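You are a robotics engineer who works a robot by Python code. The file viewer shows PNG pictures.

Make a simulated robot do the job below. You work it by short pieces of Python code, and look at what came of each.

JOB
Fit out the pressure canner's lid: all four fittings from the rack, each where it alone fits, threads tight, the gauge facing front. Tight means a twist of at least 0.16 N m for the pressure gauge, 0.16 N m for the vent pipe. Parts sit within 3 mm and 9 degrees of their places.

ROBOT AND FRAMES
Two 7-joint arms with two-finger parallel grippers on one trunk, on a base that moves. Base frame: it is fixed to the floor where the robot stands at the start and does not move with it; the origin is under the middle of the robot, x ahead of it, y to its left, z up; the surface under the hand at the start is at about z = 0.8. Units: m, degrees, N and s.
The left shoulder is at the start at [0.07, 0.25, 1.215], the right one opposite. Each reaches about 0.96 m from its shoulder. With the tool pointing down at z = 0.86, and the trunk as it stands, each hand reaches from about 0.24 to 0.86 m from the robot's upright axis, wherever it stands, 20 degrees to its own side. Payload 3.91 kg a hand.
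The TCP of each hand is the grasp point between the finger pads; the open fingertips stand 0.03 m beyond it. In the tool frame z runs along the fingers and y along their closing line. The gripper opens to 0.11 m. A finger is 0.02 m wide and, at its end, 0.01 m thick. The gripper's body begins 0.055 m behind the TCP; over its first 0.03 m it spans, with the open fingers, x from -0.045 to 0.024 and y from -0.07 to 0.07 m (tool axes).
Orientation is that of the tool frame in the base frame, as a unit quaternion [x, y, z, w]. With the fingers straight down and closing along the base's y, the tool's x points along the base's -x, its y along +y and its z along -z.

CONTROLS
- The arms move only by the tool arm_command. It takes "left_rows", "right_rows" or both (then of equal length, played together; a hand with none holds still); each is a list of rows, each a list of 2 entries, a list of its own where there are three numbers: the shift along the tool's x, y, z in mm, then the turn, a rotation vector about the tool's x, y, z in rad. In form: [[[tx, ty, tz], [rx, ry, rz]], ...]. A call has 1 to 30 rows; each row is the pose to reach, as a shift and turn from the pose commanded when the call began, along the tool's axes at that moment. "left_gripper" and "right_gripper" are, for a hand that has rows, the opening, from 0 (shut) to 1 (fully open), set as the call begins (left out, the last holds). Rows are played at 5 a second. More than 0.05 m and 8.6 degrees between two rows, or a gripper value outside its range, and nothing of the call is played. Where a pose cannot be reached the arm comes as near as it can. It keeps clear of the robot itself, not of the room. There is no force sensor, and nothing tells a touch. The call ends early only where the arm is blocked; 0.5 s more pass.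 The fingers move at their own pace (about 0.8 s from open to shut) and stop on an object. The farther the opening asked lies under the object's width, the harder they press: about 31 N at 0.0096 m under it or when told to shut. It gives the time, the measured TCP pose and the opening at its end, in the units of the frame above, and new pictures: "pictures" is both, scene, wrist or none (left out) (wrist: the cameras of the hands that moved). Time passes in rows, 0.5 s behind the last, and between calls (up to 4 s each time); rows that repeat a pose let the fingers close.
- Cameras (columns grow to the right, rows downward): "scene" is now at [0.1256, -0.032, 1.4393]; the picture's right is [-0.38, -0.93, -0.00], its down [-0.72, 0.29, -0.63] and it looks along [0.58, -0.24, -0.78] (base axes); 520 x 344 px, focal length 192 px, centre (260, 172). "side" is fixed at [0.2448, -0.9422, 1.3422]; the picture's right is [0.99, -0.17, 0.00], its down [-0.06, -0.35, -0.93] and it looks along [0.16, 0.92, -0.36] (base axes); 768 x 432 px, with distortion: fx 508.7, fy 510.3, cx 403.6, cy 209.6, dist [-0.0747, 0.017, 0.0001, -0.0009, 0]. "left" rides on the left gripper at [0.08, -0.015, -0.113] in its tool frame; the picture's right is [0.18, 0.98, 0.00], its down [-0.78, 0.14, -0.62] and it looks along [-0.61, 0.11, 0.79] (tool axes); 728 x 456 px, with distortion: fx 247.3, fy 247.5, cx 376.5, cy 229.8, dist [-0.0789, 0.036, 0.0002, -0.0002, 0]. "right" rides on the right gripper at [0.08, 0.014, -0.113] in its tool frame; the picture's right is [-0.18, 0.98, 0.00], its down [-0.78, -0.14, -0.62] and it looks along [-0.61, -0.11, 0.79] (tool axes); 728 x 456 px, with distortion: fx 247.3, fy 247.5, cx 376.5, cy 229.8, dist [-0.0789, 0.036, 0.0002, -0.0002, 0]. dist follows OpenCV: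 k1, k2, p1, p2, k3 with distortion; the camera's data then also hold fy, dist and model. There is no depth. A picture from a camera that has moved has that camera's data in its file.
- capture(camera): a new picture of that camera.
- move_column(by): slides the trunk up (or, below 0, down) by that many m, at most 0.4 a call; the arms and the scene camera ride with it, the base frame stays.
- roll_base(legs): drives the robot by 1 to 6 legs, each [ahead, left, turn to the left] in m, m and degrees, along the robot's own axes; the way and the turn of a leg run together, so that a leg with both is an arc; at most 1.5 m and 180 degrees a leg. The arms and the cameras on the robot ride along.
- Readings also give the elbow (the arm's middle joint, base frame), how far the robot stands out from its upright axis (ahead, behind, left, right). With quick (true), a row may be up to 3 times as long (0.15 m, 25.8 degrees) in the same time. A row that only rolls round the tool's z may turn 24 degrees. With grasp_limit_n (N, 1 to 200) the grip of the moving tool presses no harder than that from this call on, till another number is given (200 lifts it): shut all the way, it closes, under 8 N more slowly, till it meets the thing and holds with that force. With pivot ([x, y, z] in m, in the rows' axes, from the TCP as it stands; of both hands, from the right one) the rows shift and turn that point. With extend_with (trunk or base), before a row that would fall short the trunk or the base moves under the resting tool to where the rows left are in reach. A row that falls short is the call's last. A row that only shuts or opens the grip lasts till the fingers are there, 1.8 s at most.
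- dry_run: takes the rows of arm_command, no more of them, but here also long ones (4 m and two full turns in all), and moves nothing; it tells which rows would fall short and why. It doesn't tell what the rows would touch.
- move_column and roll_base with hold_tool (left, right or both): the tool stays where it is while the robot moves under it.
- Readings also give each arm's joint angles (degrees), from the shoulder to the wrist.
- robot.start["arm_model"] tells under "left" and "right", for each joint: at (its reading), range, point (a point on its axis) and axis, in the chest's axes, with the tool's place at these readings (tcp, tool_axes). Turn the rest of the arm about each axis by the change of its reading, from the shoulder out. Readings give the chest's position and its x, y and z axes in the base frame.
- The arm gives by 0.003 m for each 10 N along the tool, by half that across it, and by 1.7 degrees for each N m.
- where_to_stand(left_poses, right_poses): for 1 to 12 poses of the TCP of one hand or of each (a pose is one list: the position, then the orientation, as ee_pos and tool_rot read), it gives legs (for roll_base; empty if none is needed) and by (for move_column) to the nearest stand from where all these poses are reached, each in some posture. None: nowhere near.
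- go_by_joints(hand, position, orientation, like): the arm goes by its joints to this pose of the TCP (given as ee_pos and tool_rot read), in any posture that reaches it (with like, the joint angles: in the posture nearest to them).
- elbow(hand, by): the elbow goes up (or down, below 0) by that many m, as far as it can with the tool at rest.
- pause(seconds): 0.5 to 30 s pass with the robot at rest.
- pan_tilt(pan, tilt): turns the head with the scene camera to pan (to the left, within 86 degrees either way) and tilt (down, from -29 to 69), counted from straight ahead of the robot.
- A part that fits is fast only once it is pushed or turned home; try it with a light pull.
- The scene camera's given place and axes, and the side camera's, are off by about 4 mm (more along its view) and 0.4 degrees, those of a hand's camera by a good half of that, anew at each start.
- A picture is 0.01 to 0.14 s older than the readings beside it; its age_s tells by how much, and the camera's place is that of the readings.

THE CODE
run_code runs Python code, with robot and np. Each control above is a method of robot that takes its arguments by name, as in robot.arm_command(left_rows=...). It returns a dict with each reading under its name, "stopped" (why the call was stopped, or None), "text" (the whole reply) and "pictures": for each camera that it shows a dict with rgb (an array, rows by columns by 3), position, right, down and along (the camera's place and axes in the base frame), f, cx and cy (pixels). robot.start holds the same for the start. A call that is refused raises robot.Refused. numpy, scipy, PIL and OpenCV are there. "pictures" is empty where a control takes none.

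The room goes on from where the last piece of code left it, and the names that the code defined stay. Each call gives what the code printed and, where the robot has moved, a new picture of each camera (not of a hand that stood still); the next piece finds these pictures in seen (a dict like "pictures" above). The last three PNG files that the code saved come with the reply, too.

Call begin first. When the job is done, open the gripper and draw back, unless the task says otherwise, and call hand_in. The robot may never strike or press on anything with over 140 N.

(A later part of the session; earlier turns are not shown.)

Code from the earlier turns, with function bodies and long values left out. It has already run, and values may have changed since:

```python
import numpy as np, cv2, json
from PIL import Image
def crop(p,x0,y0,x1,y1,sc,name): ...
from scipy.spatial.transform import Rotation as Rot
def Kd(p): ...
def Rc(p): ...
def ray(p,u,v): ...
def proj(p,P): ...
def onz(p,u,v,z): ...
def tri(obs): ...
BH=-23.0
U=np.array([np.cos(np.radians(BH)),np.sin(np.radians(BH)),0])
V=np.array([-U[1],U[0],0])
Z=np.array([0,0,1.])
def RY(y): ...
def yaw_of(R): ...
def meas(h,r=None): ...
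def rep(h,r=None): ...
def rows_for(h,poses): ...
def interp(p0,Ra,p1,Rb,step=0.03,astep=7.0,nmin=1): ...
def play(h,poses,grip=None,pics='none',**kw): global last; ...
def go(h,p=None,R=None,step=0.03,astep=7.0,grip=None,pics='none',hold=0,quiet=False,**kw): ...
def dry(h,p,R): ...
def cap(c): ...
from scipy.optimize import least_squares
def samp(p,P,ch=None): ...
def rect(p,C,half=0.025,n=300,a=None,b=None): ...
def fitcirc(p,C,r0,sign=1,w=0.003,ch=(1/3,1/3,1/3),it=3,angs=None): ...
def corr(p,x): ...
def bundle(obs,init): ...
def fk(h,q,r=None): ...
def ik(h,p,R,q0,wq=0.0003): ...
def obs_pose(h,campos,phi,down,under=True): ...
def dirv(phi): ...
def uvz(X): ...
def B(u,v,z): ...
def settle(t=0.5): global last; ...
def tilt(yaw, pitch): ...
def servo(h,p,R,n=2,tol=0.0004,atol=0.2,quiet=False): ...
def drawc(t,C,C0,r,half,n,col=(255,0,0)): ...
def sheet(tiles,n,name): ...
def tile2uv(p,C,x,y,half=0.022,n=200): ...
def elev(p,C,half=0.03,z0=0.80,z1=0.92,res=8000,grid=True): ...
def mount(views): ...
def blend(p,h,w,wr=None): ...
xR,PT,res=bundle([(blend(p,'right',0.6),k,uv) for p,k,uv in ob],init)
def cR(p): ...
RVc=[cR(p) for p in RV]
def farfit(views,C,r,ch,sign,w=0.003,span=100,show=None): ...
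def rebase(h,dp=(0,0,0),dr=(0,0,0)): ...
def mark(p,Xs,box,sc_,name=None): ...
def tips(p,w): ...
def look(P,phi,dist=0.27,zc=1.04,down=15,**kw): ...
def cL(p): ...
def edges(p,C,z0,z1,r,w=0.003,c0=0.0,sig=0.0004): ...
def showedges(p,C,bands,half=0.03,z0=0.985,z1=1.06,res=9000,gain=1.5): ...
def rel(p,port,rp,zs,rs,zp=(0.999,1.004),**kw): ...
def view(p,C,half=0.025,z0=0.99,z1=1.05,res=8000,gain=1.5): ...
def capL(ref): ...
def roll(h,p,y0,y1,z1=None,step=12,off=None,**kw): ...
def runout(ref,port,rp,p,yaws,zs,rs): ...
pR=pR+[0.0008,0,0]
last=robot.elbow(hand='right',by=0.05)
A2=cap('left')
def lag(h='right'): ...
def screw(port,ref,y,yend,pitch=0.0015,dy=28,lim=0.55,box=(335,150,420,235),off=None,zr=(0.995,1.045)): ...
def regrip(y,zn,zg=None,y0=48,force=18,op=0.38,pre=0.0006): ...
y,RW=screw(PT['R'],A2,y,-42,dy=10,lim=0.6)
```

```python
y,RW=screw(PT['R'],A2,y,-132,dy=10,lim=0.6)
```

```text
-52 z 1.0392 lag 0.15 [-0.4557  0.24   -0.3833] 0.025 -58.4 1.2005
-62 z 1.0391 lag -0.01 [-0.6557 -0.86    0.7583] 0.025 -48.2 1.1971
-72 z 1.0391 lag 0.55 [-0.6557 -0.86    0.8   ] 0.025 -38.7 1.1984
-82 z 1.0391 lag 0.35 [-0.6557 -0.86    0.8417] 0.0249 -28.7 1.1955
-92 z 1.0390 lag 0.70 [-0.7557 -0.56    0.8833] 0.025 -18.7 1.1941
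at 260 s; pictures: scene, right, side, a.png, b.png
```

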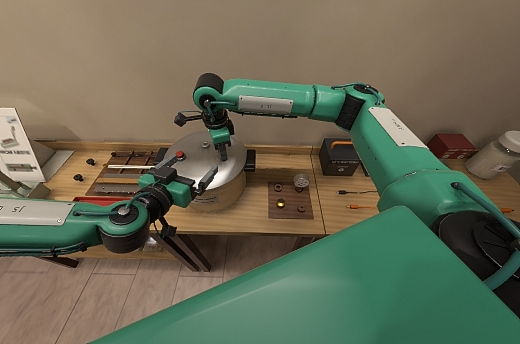

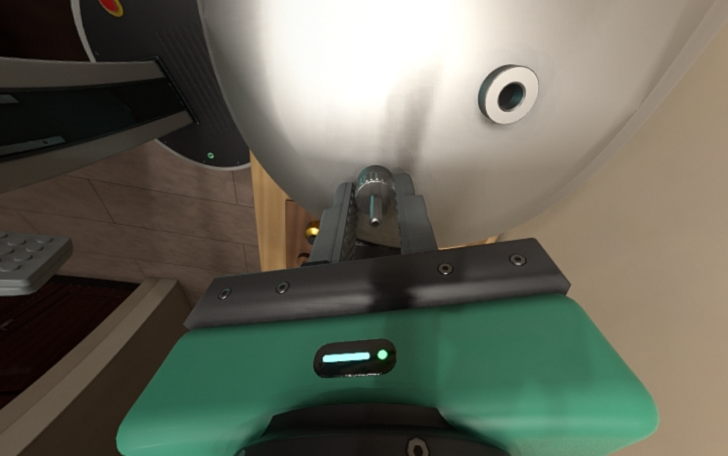

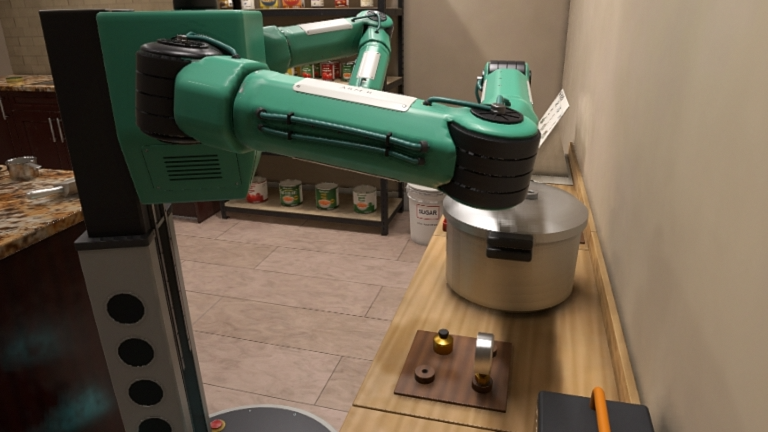

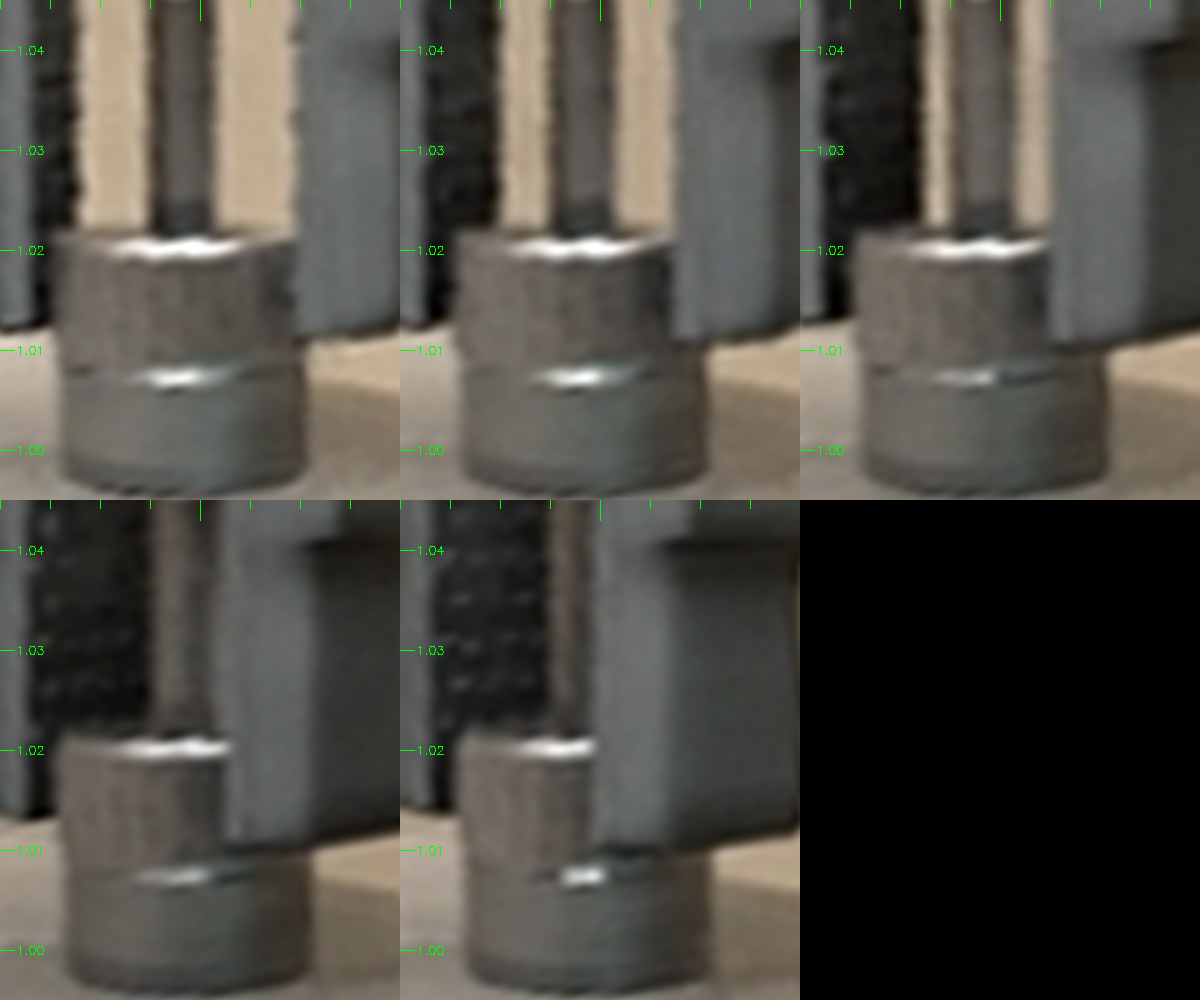

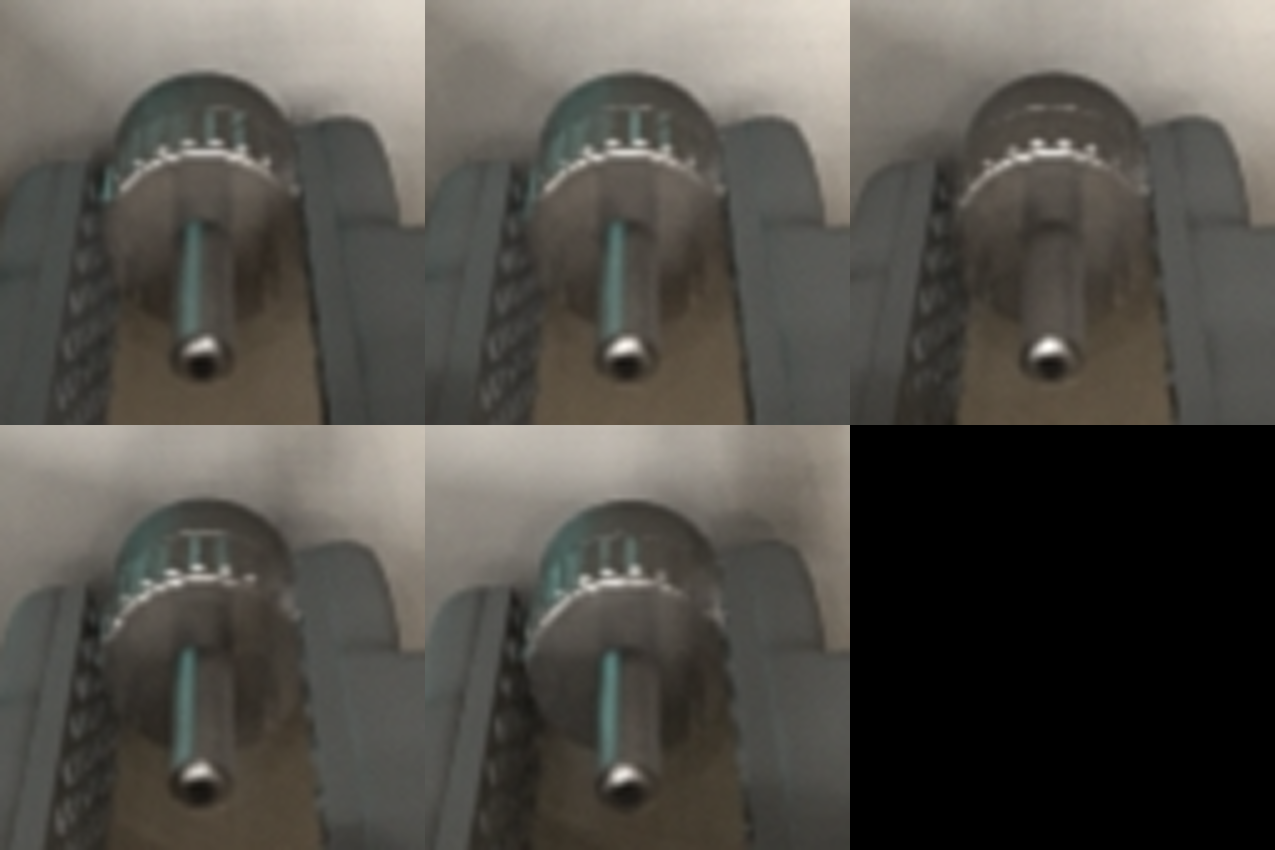

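```python
def rotdiff(pa,pb,mask=None):
    # turn of the hand about the vertical between two right-camera pictures, from far background features
    ga=cv2.cvtColor(pa['rgb'],cv2.COLOR_RGB2GRAY); gb=cv2.cvtColor(pb['rgb'],cv2.COLOR_RGB2GRAY)
    m=np.zeros_like(ga); m[5:230,5:-5]=255; m[130:,285:470]=0
    if mask is not None: m=mask
    pts=cv2.goodFeaturesToTrack(ga,300,0.01,6,mask=m)
    q,st,_=cv2.calcOpticalFlowPyrLK(ga,gb,pts,None,winSize=(21,21),maxLevel=2)
    a=pts[st[:,0]==1][:,0]; b=q[st[:,0]==1][:,0]
    ra=np.array([ray(pa,*x)[1] for x in a]); rb=np.array([ray(pa,*x)[1] for x in b])
    ep=pa['ee'][0]; o=np.array(pa['position'])
    # depth guess: lid (z=1.0) if within the lid, else bench or floor
    def depth(r):
        for z,test in((0.995,lambda X:np.linalg.norm(X[:2]-[0.624,-0.028])<0.15),(0.8,lambda X:0.387<X@U<0.82),(0,lambda X:True)):
            t=(z-o[2])/min(r[2],-0.05)
            if test(o+r*t): return t
    X=np.array([o+r*depth(r) for r in ra])
    def f(x):
        Rm=Rot.from_rotvec(x[:3]); o2=ep+Rm.apply(o-ep)+x[3:]; d=Rm.inv().apply(X-o2); d/=np.linalg.norm(d,axis=1)[:,None]
        return np.concatenate([((d-rb)*247).ravel(),x[3:]/0.002*0.1])
    s_=least_squares(f,np.zeros(6),loss='cauchy',f_scale=0.15,x_scale=1e-3)
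    print('n',len(a),'rot deg',np.degrees(s_.x[:3]),'shift mm',s_.x[3:]*1000,'res',np.median(np.abs(s_.fun)))
    return np.degrees(s_.x[2])
go('right',grip=0.0,hold=3,grasp_limit_n=26)
y,RW=screw(PT['R'],A2,y,-104,dy=4,lim=1.0)
settle(); Pa=cap('right'); print(lag())
go('right',grip=0.38,hold=4); settle(); Pb=cap('right'); print(lag())
d=rotdiff(Pa,Pb); print('torque ~',-d/1.7)
```

```text
right t 261.2 pos [ 0.5766 -0.0855  1.0399] yaw -91.62 err mm [-0.8 -0.6  0.9] rot [ 0.08 -0.24  0.38] w 0.0247 J [80.7, 28.7, -80.3, 99.6, -97.5, 96.2, -18.5] stop None
-96 z 1.0390 lag 0.73 [-0.7557 -0.56    0.9   ] 0.0247 -14.9 1.1932
-100 z 1.0390 lag 0.43 [-0.7557 -0.66    0.9167] 0.0247 -10.6 1.1939
-104 z 1.0390 lag 0.51 [-0.6557 -0.36    0.9333] 0.0247 -6.8 1.1911
(np.float64(0.5140335829782948), array([-0.6557, -0.36  ,  0.9333]))
right t 265.1 pos [ 0.5777 -0.0844  1.0406] yaw -103.90 err mm [0.3 0.5 1.6] rot [-0.07  0.09  0.1 ] w 0.0417 J [80.3, 28.3, -79.8, 99.3, -97.8, 96.7, -6.3] stop None
(np.float64(0.10193672437082439), array([0.3443, 0.54  , 1.7333]))
n 87 rot deg [ 0.2645 -0.017  -0.2557] shift mm [0.4637 0.7784 0.6554] res 0.09772299395186351
torque ~ 0.15039207322763373
at 266 s; pictures: scene, right, side, a.png, b.png
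```

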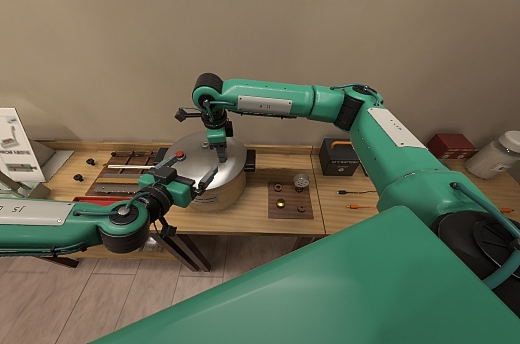

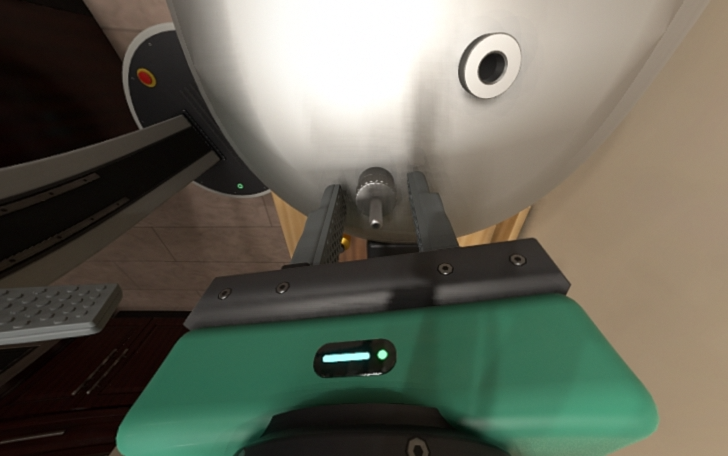

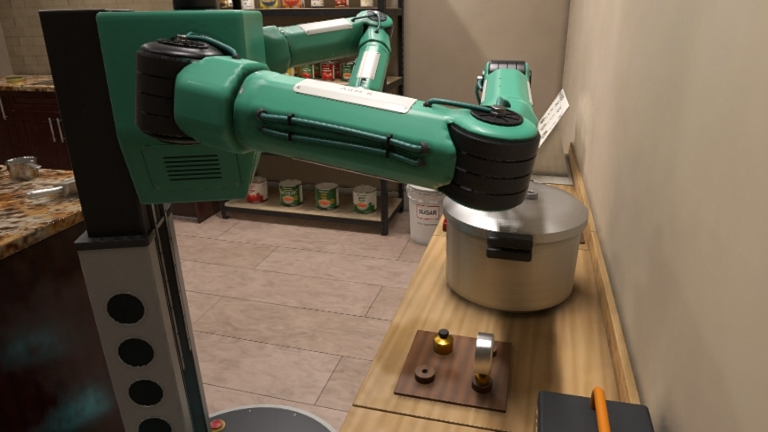

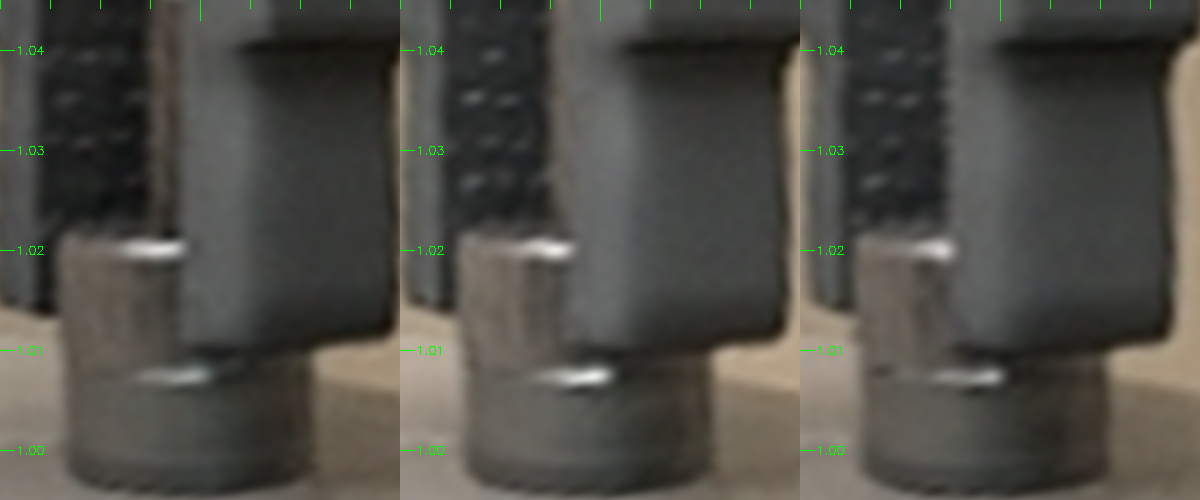

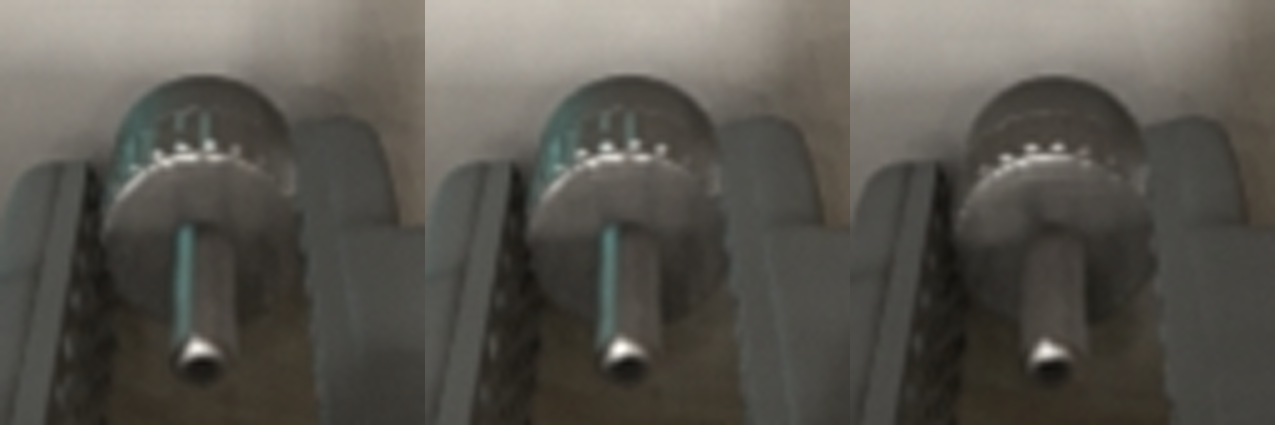

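```python
pR[2]=1.0396; roll('right',pR,y,20,step=15); y=20
go('right',grip=0.0,hold=6,grasp_limit_n=200); K0=cap('right')
y,RW=screw(PT['R'],A2,y,-25,dy=5,lim=1.0,pitch=0.001)
def knurl(p,zc=1.0203,r=0.0128):
    ep,eR=K0['ee']; 
    return None
sheet([cv2.resize(p['rgb'][165:195,352:400],None,fx=9,fy=9,interpolation=cv2.INTER_CUBIC) for p in [K0]+RW],2,'b.png')
```

```text
right t 269.6 pos [ 0.5782 -0.0854  1.0404] yaw 20.39 err mm [ 0.8 -0.5  0.8] rot [-0.13  0.09  0.39] w 0.0244 J [83.4, 28.8, -83.7, 99.3, -95.4, 94.1, -130.2] stop None
15 z 1.0396 lag 0.63 [ 0.4443 -0.56    0.8139] 0.0244 -125.6 1.2104
10 z 1.0396 lag 0.67 [ 1.1443 -0.46    0.8278] 0.0244 -120.7 1.2064
5 z 1.0396 lag 0.84 [ 0.8443 -0.66    0.8417] 0.0244 -115.8 1.2058
0 z 1.0395 lag 0.69 [ 1.0443 -0.56    0.9556] 0.0247 -110.6 1.2058
-5 z 1.0395 lag 0.30 [ 0.3443 -0.66    0.8694] 0.0246 -105.3 1.2064
-10 z 1.0395 lag 0.48 [ 1.3443 -0.66    0.8833] 0.0246 -100.8 1.205
-15 z 1.0395 lag 0.75 [ 0.5443 -0.76    0.7972] 0.0246 -95.7 1.2056
-20 z 1.0395 lag 0.30 [ 0.7443 -0.76    0.8111] 0.0247 -90.5 1.2057
-25 z 1.0395 lag 0.40 [ 0.2443 -0.36    0.925 ] 0.0246 -85.5 1.2011
at 274 s; pictures: scene, right, side, a.png, b.png
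```

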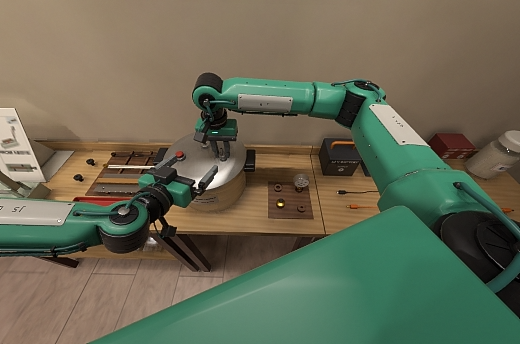

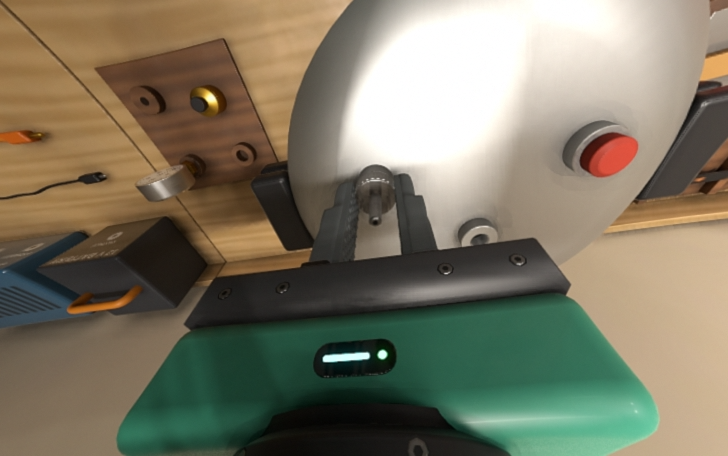

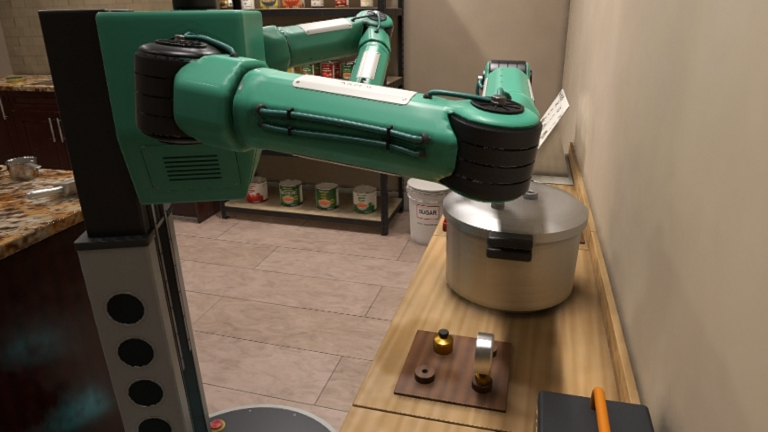

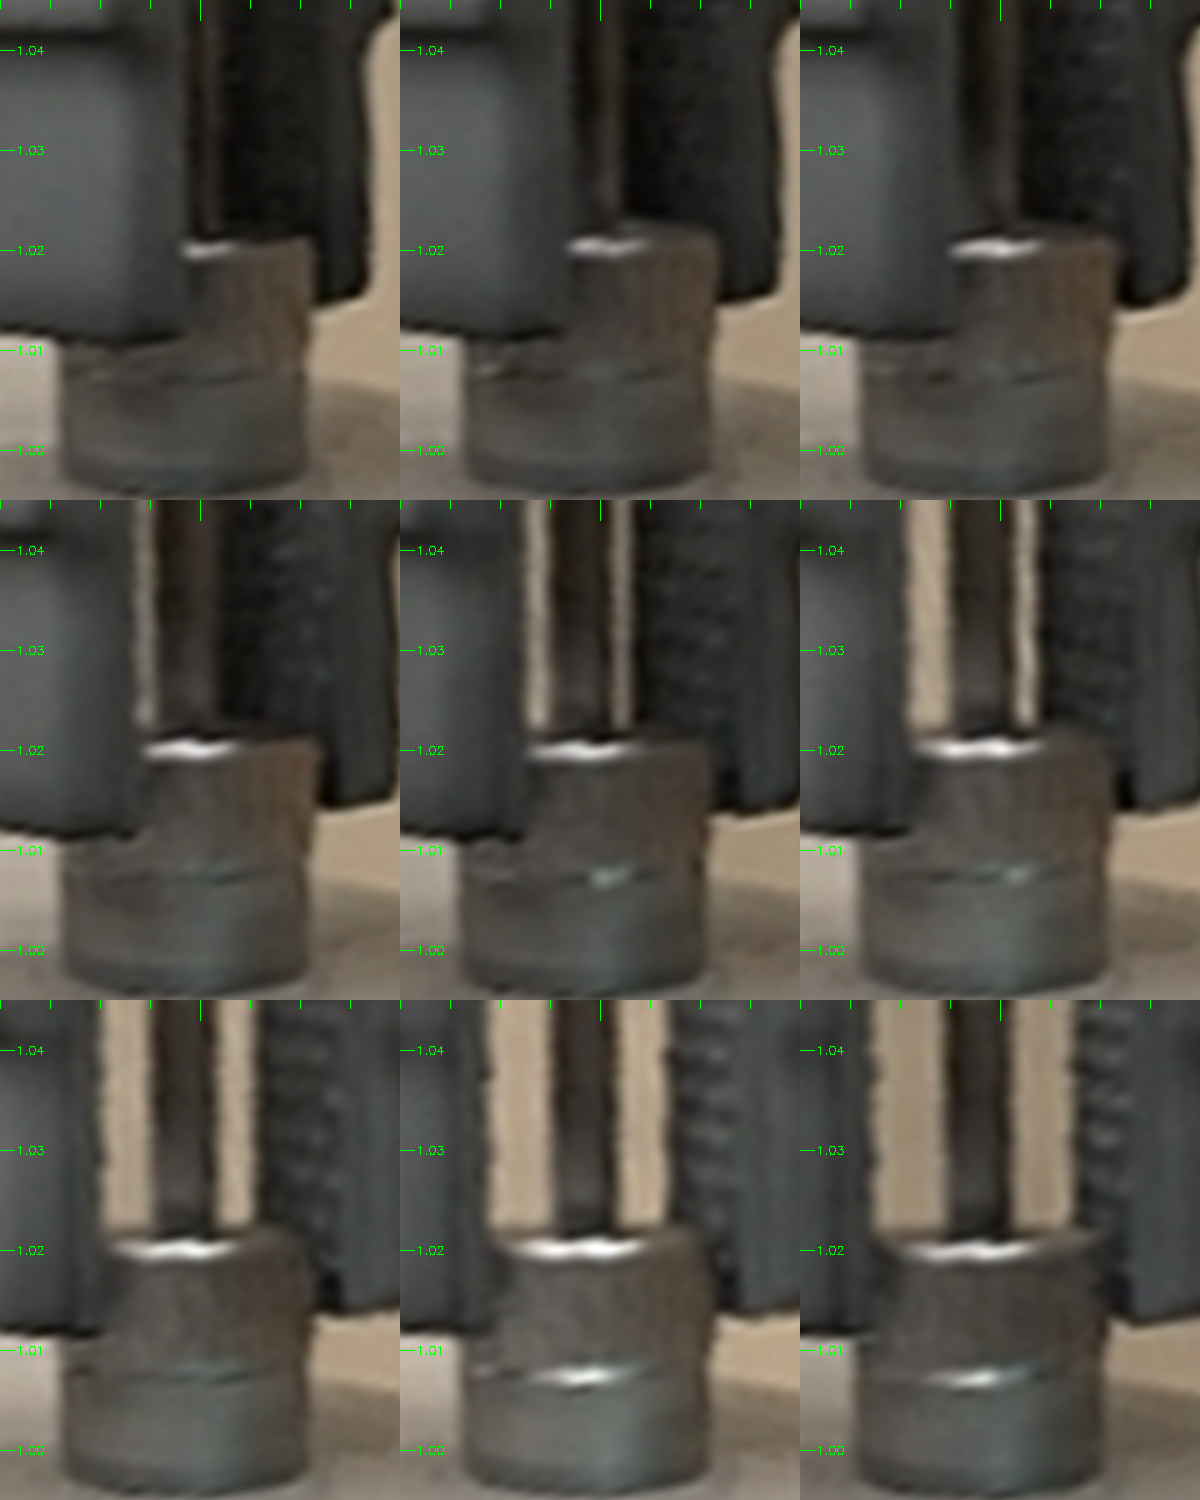

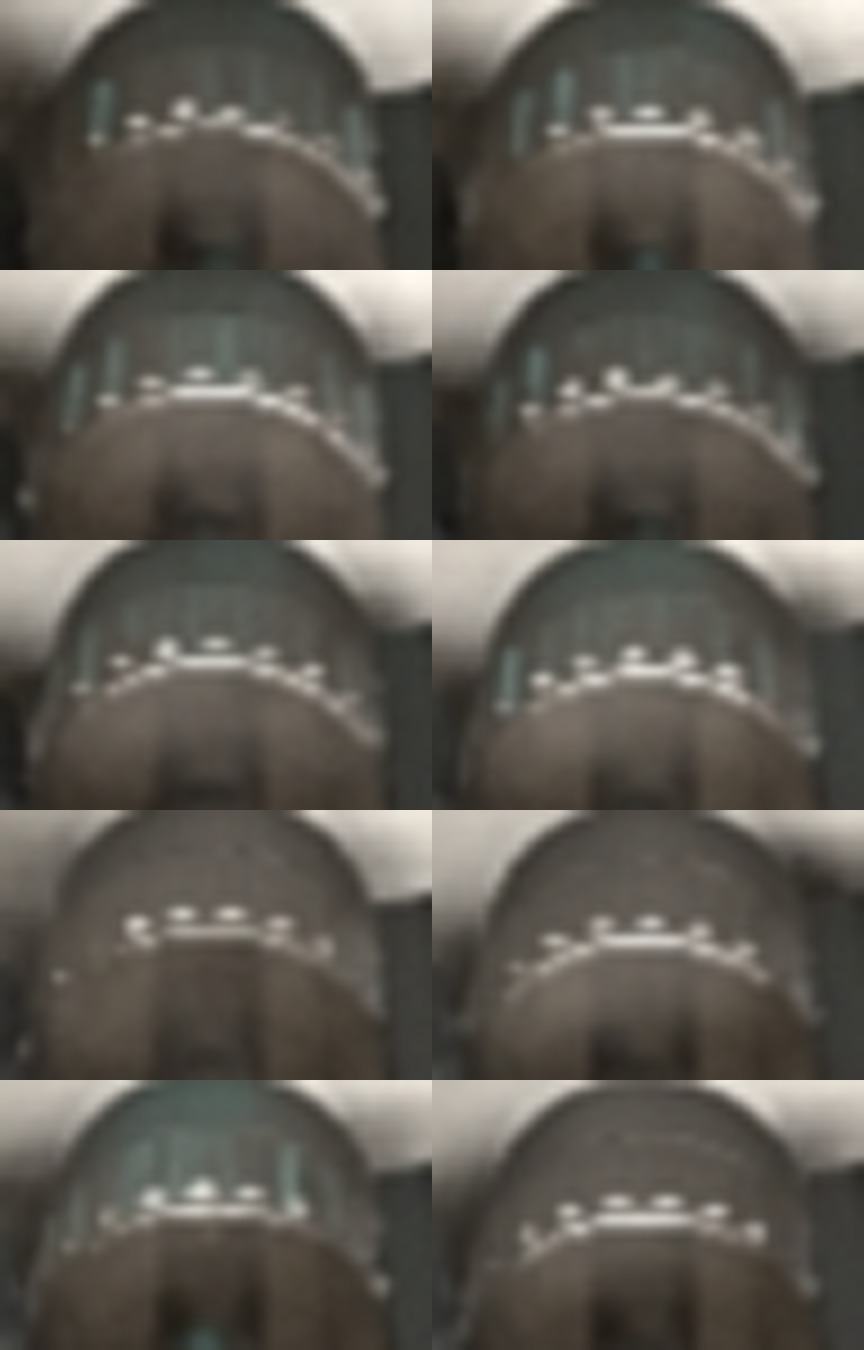

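```python
roll('right',pR,y,y-3,step=1.5,hold=0,pics='wrist'); y-=3
Pa=last['pictures']['right']; Pa['ee']=meas('right'); print(lag())
Pa2=cap('right')
go('right',grip=0.38,hold=4); settle(); Pb=cap('right'); print(lag())
for P_ in (Pa,Pa2):
    d=rotdiff(P_,Pb); print('torque ~',-d/1.7)
```

```text
(np.float64(0.4557085265722442), array([-0.0557, -0.26  ,  0.825 ]))
right t 276.3 pos [ 0.5775 -0.0848  1.0404] yaw -28.13 err mm [0.1 0.1 0.9] rot [-0.14 -0.08 -0.13] w 0.0418 J [82.1, 28.7, -82.1, 99.5, -96.5, 95.1, -81.9] stop None
(np.float64(-0.1280733835977514), array([0.1443, 0.14  , 0.925 ]))
n 172 rot deg [-0.0127  0.0284 -0.5609] shift mm [0.1042 0.4234 0.0958] res 0.08723793652288325
torque ~ 0.3299251303104343
n 165 rot deg [-0.0035  0.0174 -0.5601] shift mm [0.02   0.3408 0.1473] res 0.12884033312811827
torque ~ 0.3294904357402893
at 277 s; pictures: scene, right, side
```

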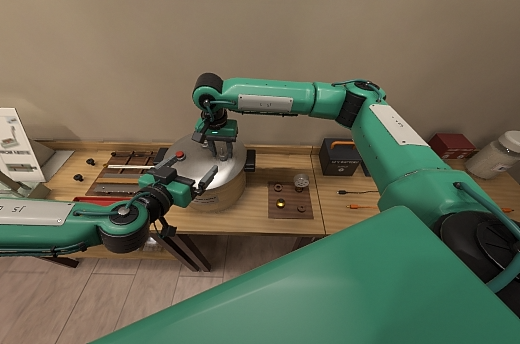

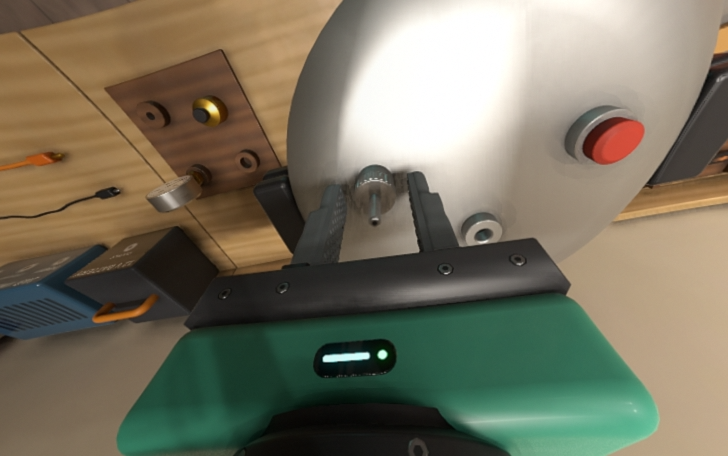

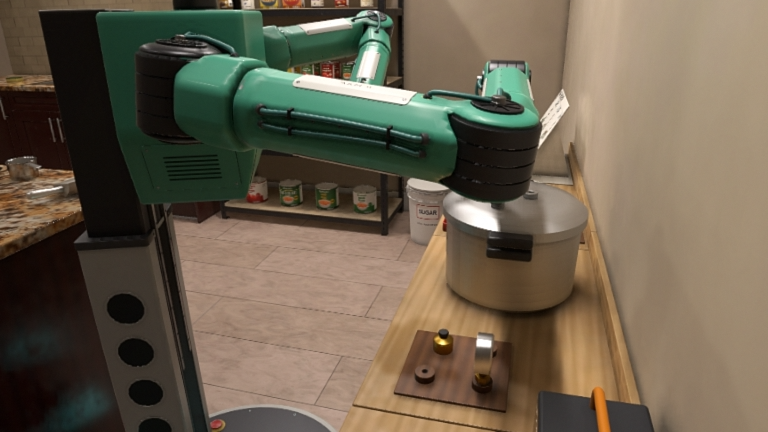

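```python
VR=pR.copy()
go('right',np.r_[pR[:2],1.13],y,step=0.015,quiet=True)
VentL=capL(A2)
go('right',B(0.56,-0.137,1.12),BH,grip=0.55,quiet=True)
GV=[]
for p,R in ((B(0.56,-0.137,0.95),RY(BH)),(B(0.55,-0.137,0.95),tilt(BH,25)),(B(0.57,-0.137,0.95),RY(-113))):
    go('right',p,R,hold=2); settle(); GV.append(cap('right'))
GVc=[cR(p) for p in GV]
def face(p,u,half=0.04,n=480): return rect(p,B(u,-0.137,0.866),half,n,a=-V,b=-Z)
sheet([face(p,0.558) for p in (RVc[1],RVc[2],RVc[4],GVc[0],GVc[1],RVc[3])],3,'a.png')
Image.fromarray(view(VentL,PT['R'],0.04,0.99,1.06,9000)).save('b.png')
```

```text
right t 283.5 pos [ 0.4615 -0.3458  0.9507] yaw -23.07 err mm [-0.5 -0.9  0.7] rot [ 0.25  0.07 -0.07] w 0.0605 J [68.8, 70.1, -83.5, 121.1, -103.1, 82.0, -105.4] stop None
right t 285.4 pos [ 0.4534 -0.3421  0.9505] yaw -23.03 err mm [ 0.7 -1.1  0.5] rot [ 0.03  0.01 -0.03] w 0.0605 J [64.2, 72.7, -86.4, 134.6, -135.9, 79.8, -89.2] stop None
right t 289.5 pos [ 0.4707 -0.3493  0.9502] yaw -113.00 err mm [-0.5 -0.5  0.2] rot [ 0.29  0.19 -0.  ] w 0.0605 J [62.7, 69.2, -75.1, 119.7, -103.5, 85.3, -17.4] stop None
at 290 s; pictures: scene, right, side, a.png, b.png
```

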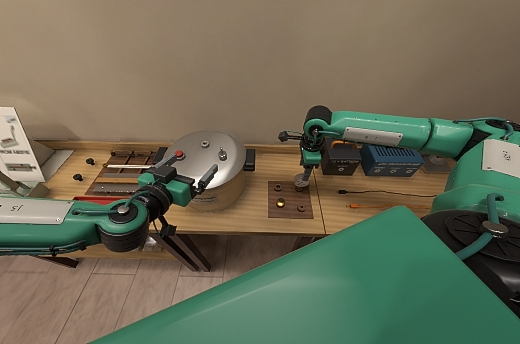

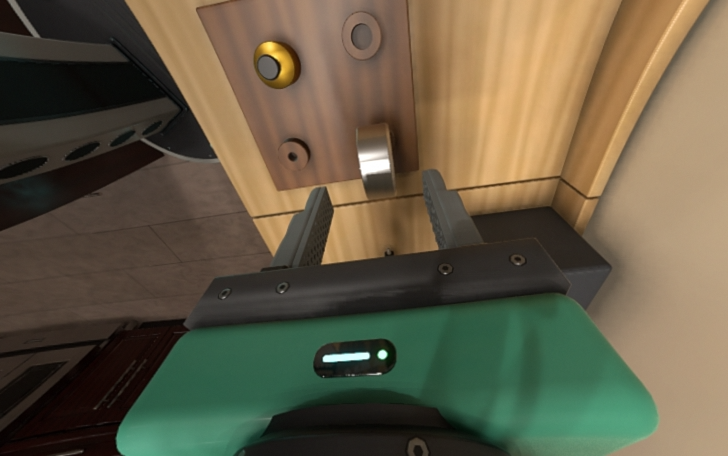

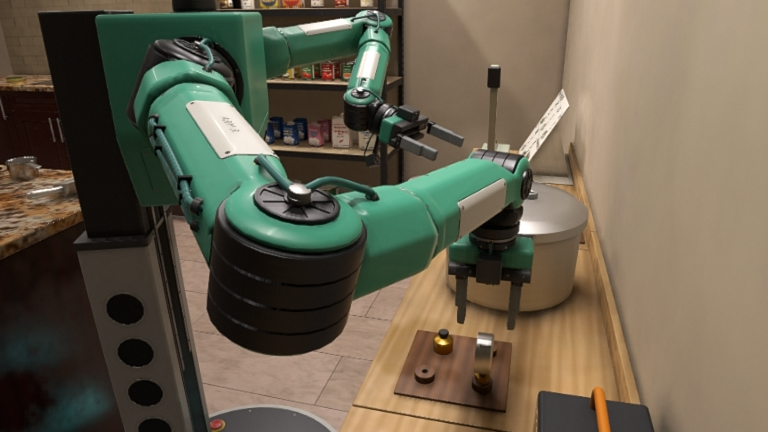

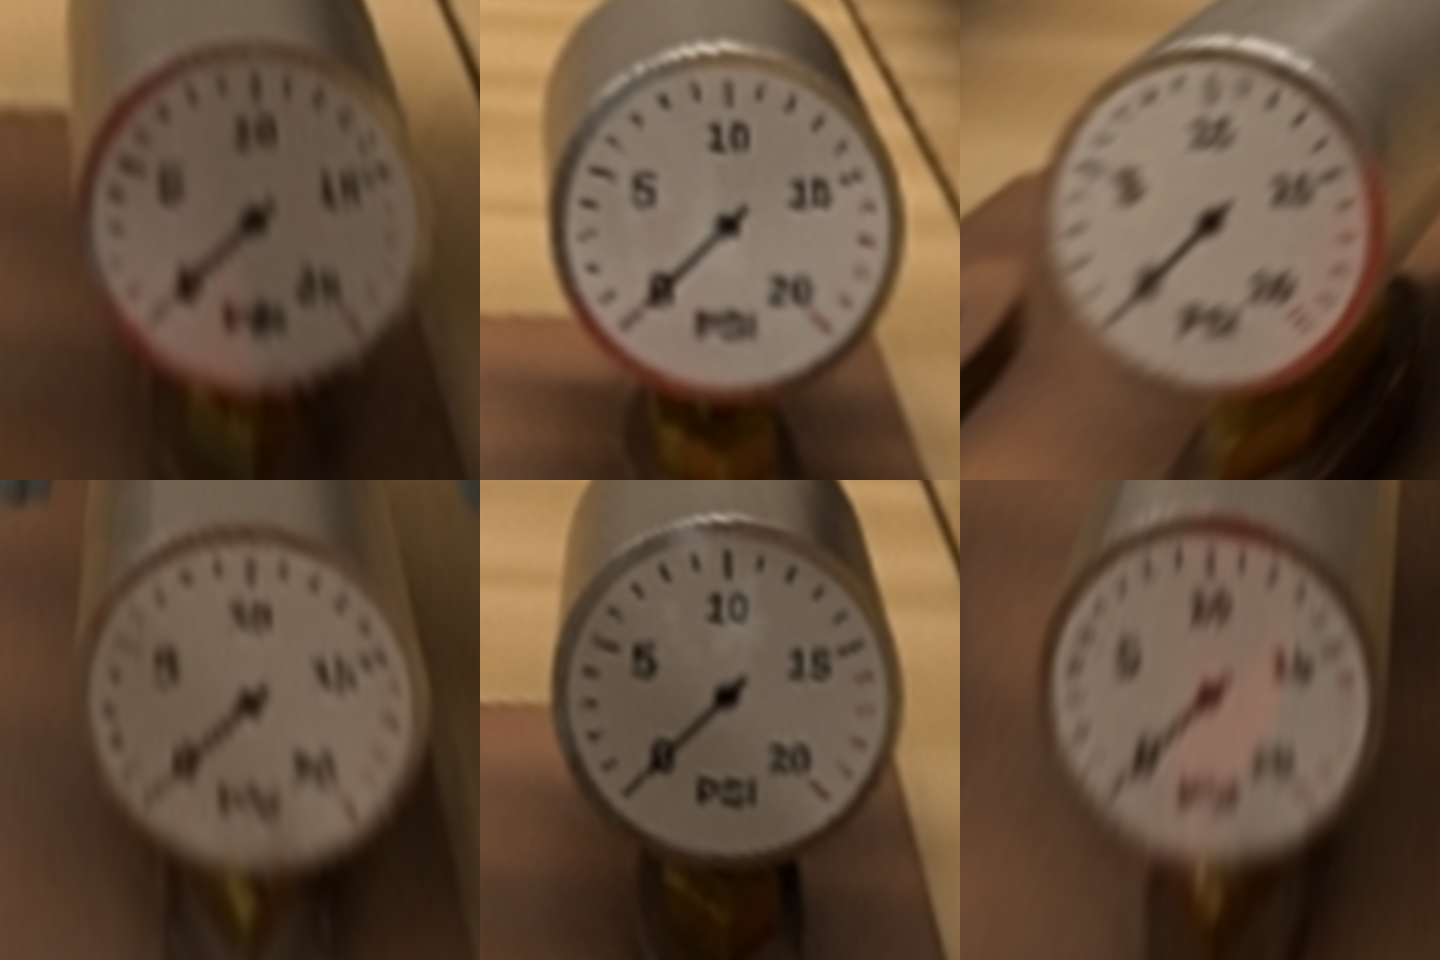

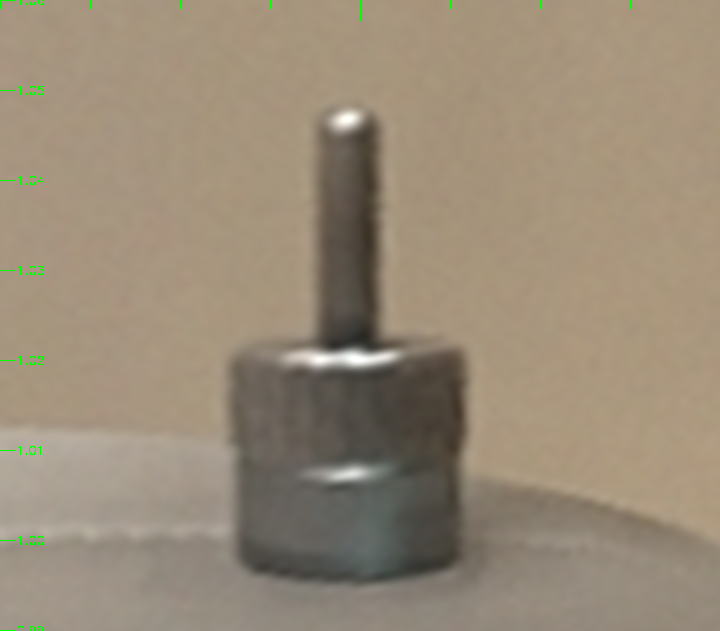

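```python
vs=(RVc[1],RVc[2],RVc[4],GVc[0],GVc[1],RVc[3]); hp=[(254,218),(247,223),(250,221),(249,223),(246,216),(251,214)]
X,e=tri([(p,*proj(p,B(0.558,-0.137,0.866)+(x/479*2-1)*0.04*(-V)+(y_/479*2-1)*0.04*(-Z))) for p,(x,y_) in zip(vs,hp)]); print(X,uvz(X),e)
def grid(im,half,st=0.01):
    im=np.ascontiguousarray(im); n=im.shape[0]
    for t in np.arange(-np.floor(half/st)*st,half,st):
        k=int(round((t+half)/(2*half)*(n-1))); 
        for j in range(0,n,6): im[k,j]=(0,255,0); im[j,k]=(0,255,0)
    return im
sheet([grid(rect(p,B(0.57,-0.1385,z),0.045,630),0.045) for p,z in((GVc[2],0.88),(RVc[6],0.885))],2,'a.png')
print(uvz(GVc[2]['position']),uvz(RVc[6]['position']))
```

```text
[ 0.4597 -0.3457  0.869 ] [ 0.5582 -0.1386  0.869 ] [[0.9, -0.2], [-0.3, 0.4], [-0.1, 0.1], [-0.0, 0.4], [-0.7, -0.5], [0.2, -0.2]]
[ 0.5838 -0.0585  1.063 ] [ 0.5786 -0.0977  1.0795]
at 290 s; pictures: a.png
```

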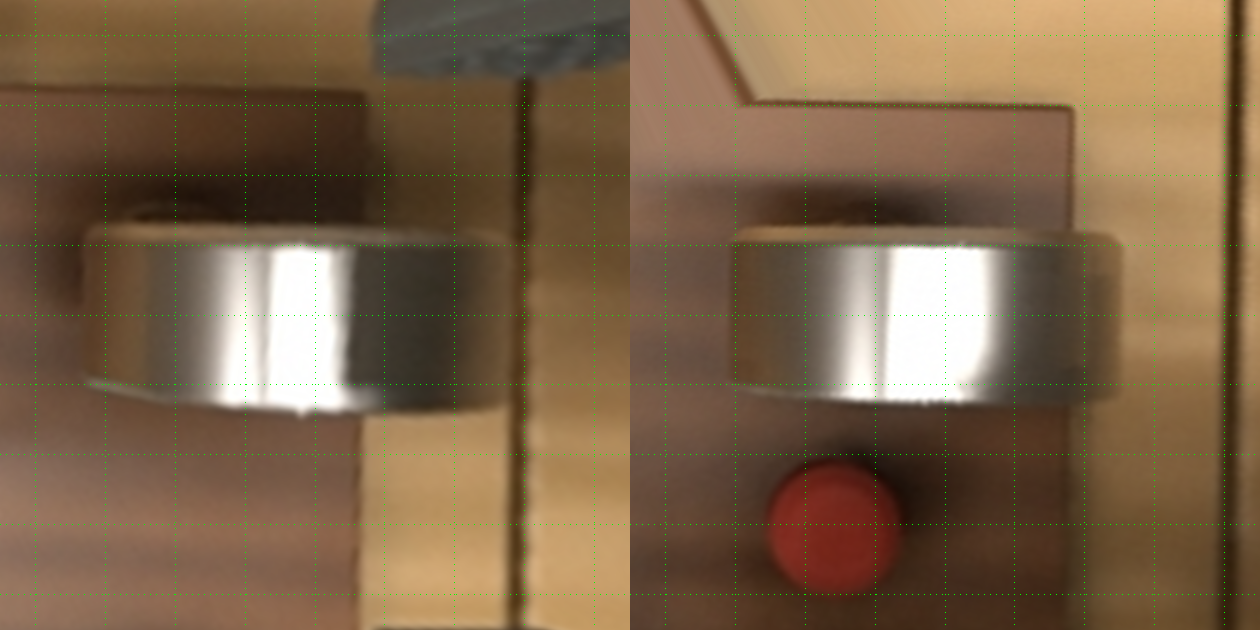

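```python
FRONT=-23.9; YG=FRONT-90
rebase('right',(-0.2,-0.6,0.3),(0.1,0.05,0))
gxy=B(0.570,-0.1386,0)[:2]
go('right',np.r_[gxy,0.94],YG,grip=0.42,hold=2)
go('right',np.r_[gxy,0.881],YG,step=0.01,hold=2); G4=cap('right')
go('right',grip=0.0,hold=7,grasp_limit_n=10)
go('right',grip=0.0,hold=3,grasp_limit_n=200); G5=cap('right')
go('right',np.r_[gxy,0.886],step=0.002)
go('right',np.r_[gxy,0.905],step=0.004)
go('right',np.r_[gxy,0.96],step=0.02); G6=cap('right')
sheet([cv2.resize(p['rgb'][110:280,300:450],None,fx=3,fy=3,interpolation=cv2.INTER_CUBIC) for p in (G4,G5,G6)],3,'a.png')
```

```text
right t 291.3 pos [ 0.4715 -0.3501  0.94  ] yaw -113.67 err mm [1.  0.2 0. ] rot [ 0.03 -0.25  0.23] w 0.0466 J [64.0, 69.4, -77.9, 119.4, -104.3, 83.5, -16.3] stop None
right t 293.0 pos [ 0.4716 -0.3504  0.8809] yaw -113.67 err mm [ 1.1 -0.1 -0.1] rot [-0.03 -0.16  0.23] w 0.0466 J [58.6, 67.3, -80.4, 115.8, -109.6, 77.7, -16.6] stop None
right t 296.4 pos [ 0.4714 -0.35    0.8813] yaw -113.67 err mm [0.9 0.3 0.3] rot [ 0.13 -0.19  0.23] w 0.024 J [58.6, 67.4, -80.3, 116.0, -109.6, 77.6, -16.5] stop None
right t 297.3 pos [ 0.4715 -0.3501  0.8813] yaw -113.83 err mm [1.  0.2 0.3] rot [ 0.22 -0.13  0.07] w 0.0237 J [58.6, 67.4, -80.2, 115.9, -109.5, 77.5, -16.7] stop None
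right t 298.2 pos [ 0.4714 -0.3493  0.8869] yaw -113.83 err mm [0.9 1.  0.9] rot [ 0.22 -0.13  0.07] w 0.0237 J [58.9, 67.6, -79.9, 116.2, -109.1, 78.0, -16.7] stop None
right t 299.6 pos [ 0.4714 -0.3488  0.9052] yaw -113.83 err mm [0.9 1.5 0.2] rot [ 0.22 -0.13  0.07] w 0.0237 J [60.3, 68.1, -78.8, 117.4, -107.4, 80.1, -16.6] stop None
right t 300.7 pos [ 0.4709 -0.3505  0.9621] yaw -113.83 err mm [ 0.4 -0.2  2.1] rot [ 0.22 -0.13  0.07] w 0.0237 J [64.4, 69.8, -75.2, 120.2, -102.3, 85.9, -16.5] stop None
at 301 s; pictures: scene, right, side, a.png
```

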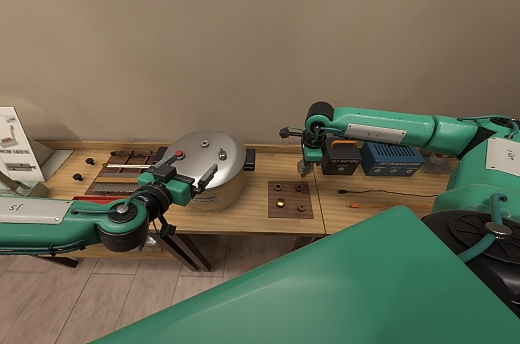

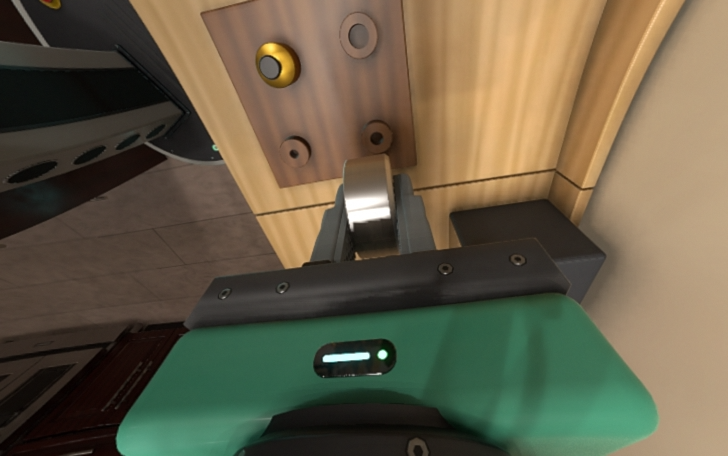

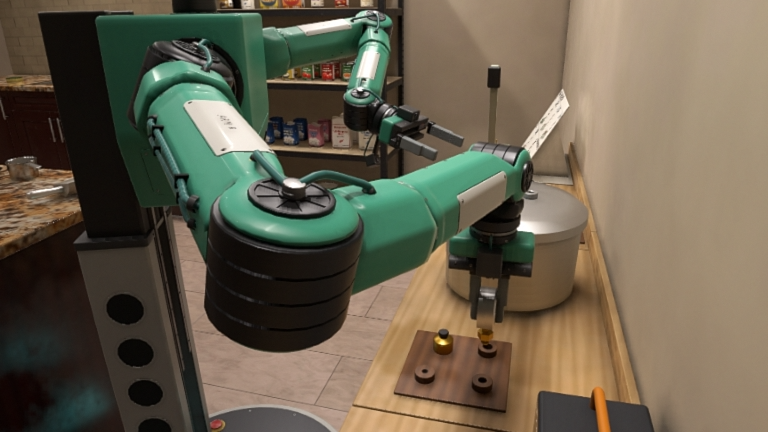

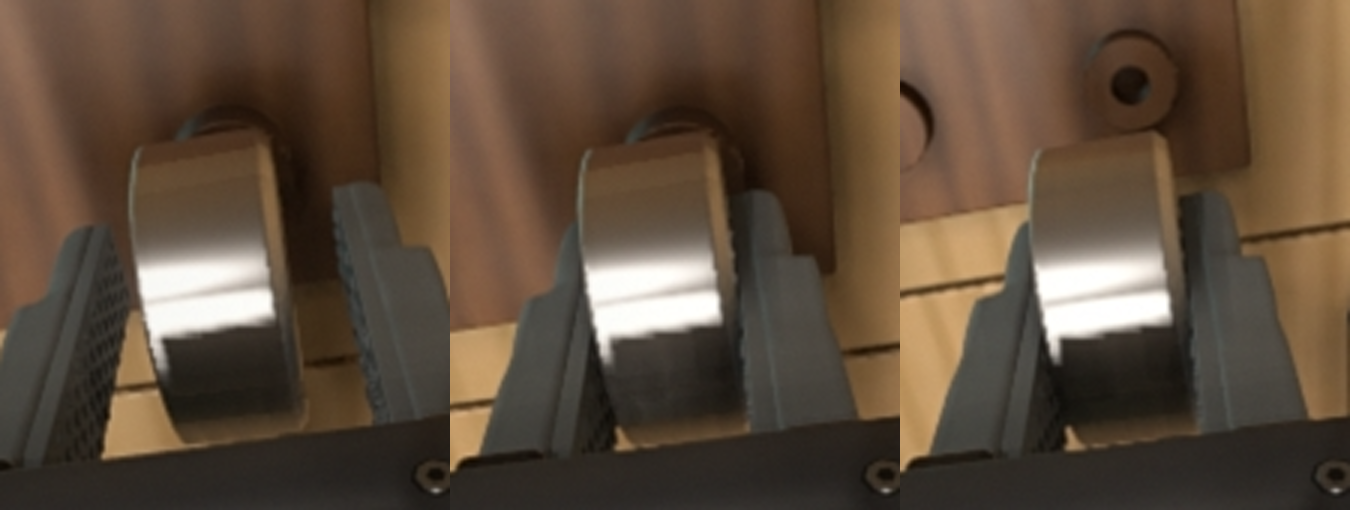

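```python
look(PT['M'],-45,0.33,1.07,quiet=True); look(PT['M'],-75,0.29,1.07,quiet=True); look(PT['M'],-103,0.27,1.045)
go('right',np.r_[gxy,1.17],YG,quiet=True)
pR=np.r_[PT['M'][:2],1.17]; go('right',pR,YG,quiet=True)
pR[2]=1.095; go('right',pR,YG,step=0.012,hold=2); settle()
A1=cap('left')
Image.fromarray(view(A1,PT['M'],0.05,0.985,1.12,7000)).save('a.png')
```

```text
left t 307.5 pos [0.7059 0.0908 1.0922] yaw -103.11 err mm [-0.3  1.2 -0.8] rot [-0.06  0.12 -0.19] w 0.1102 J [80.9, 31.3, -88.6, 61.7, -18.9, 71.3, 87.8] stop None
right t 315.8 pos [ 0.6608 -0.0417  1.0966] yaw -113.83 err mm [0.7 1.9 1.6] rot [ 0.12 -0.19  0.07] w 0.0237 J [91.8, 18.2, -86.0, 79.0, -89.5, 94.4, -5.3] stop None
at 316 s; pictures: scene, right, left, side, a.png
```

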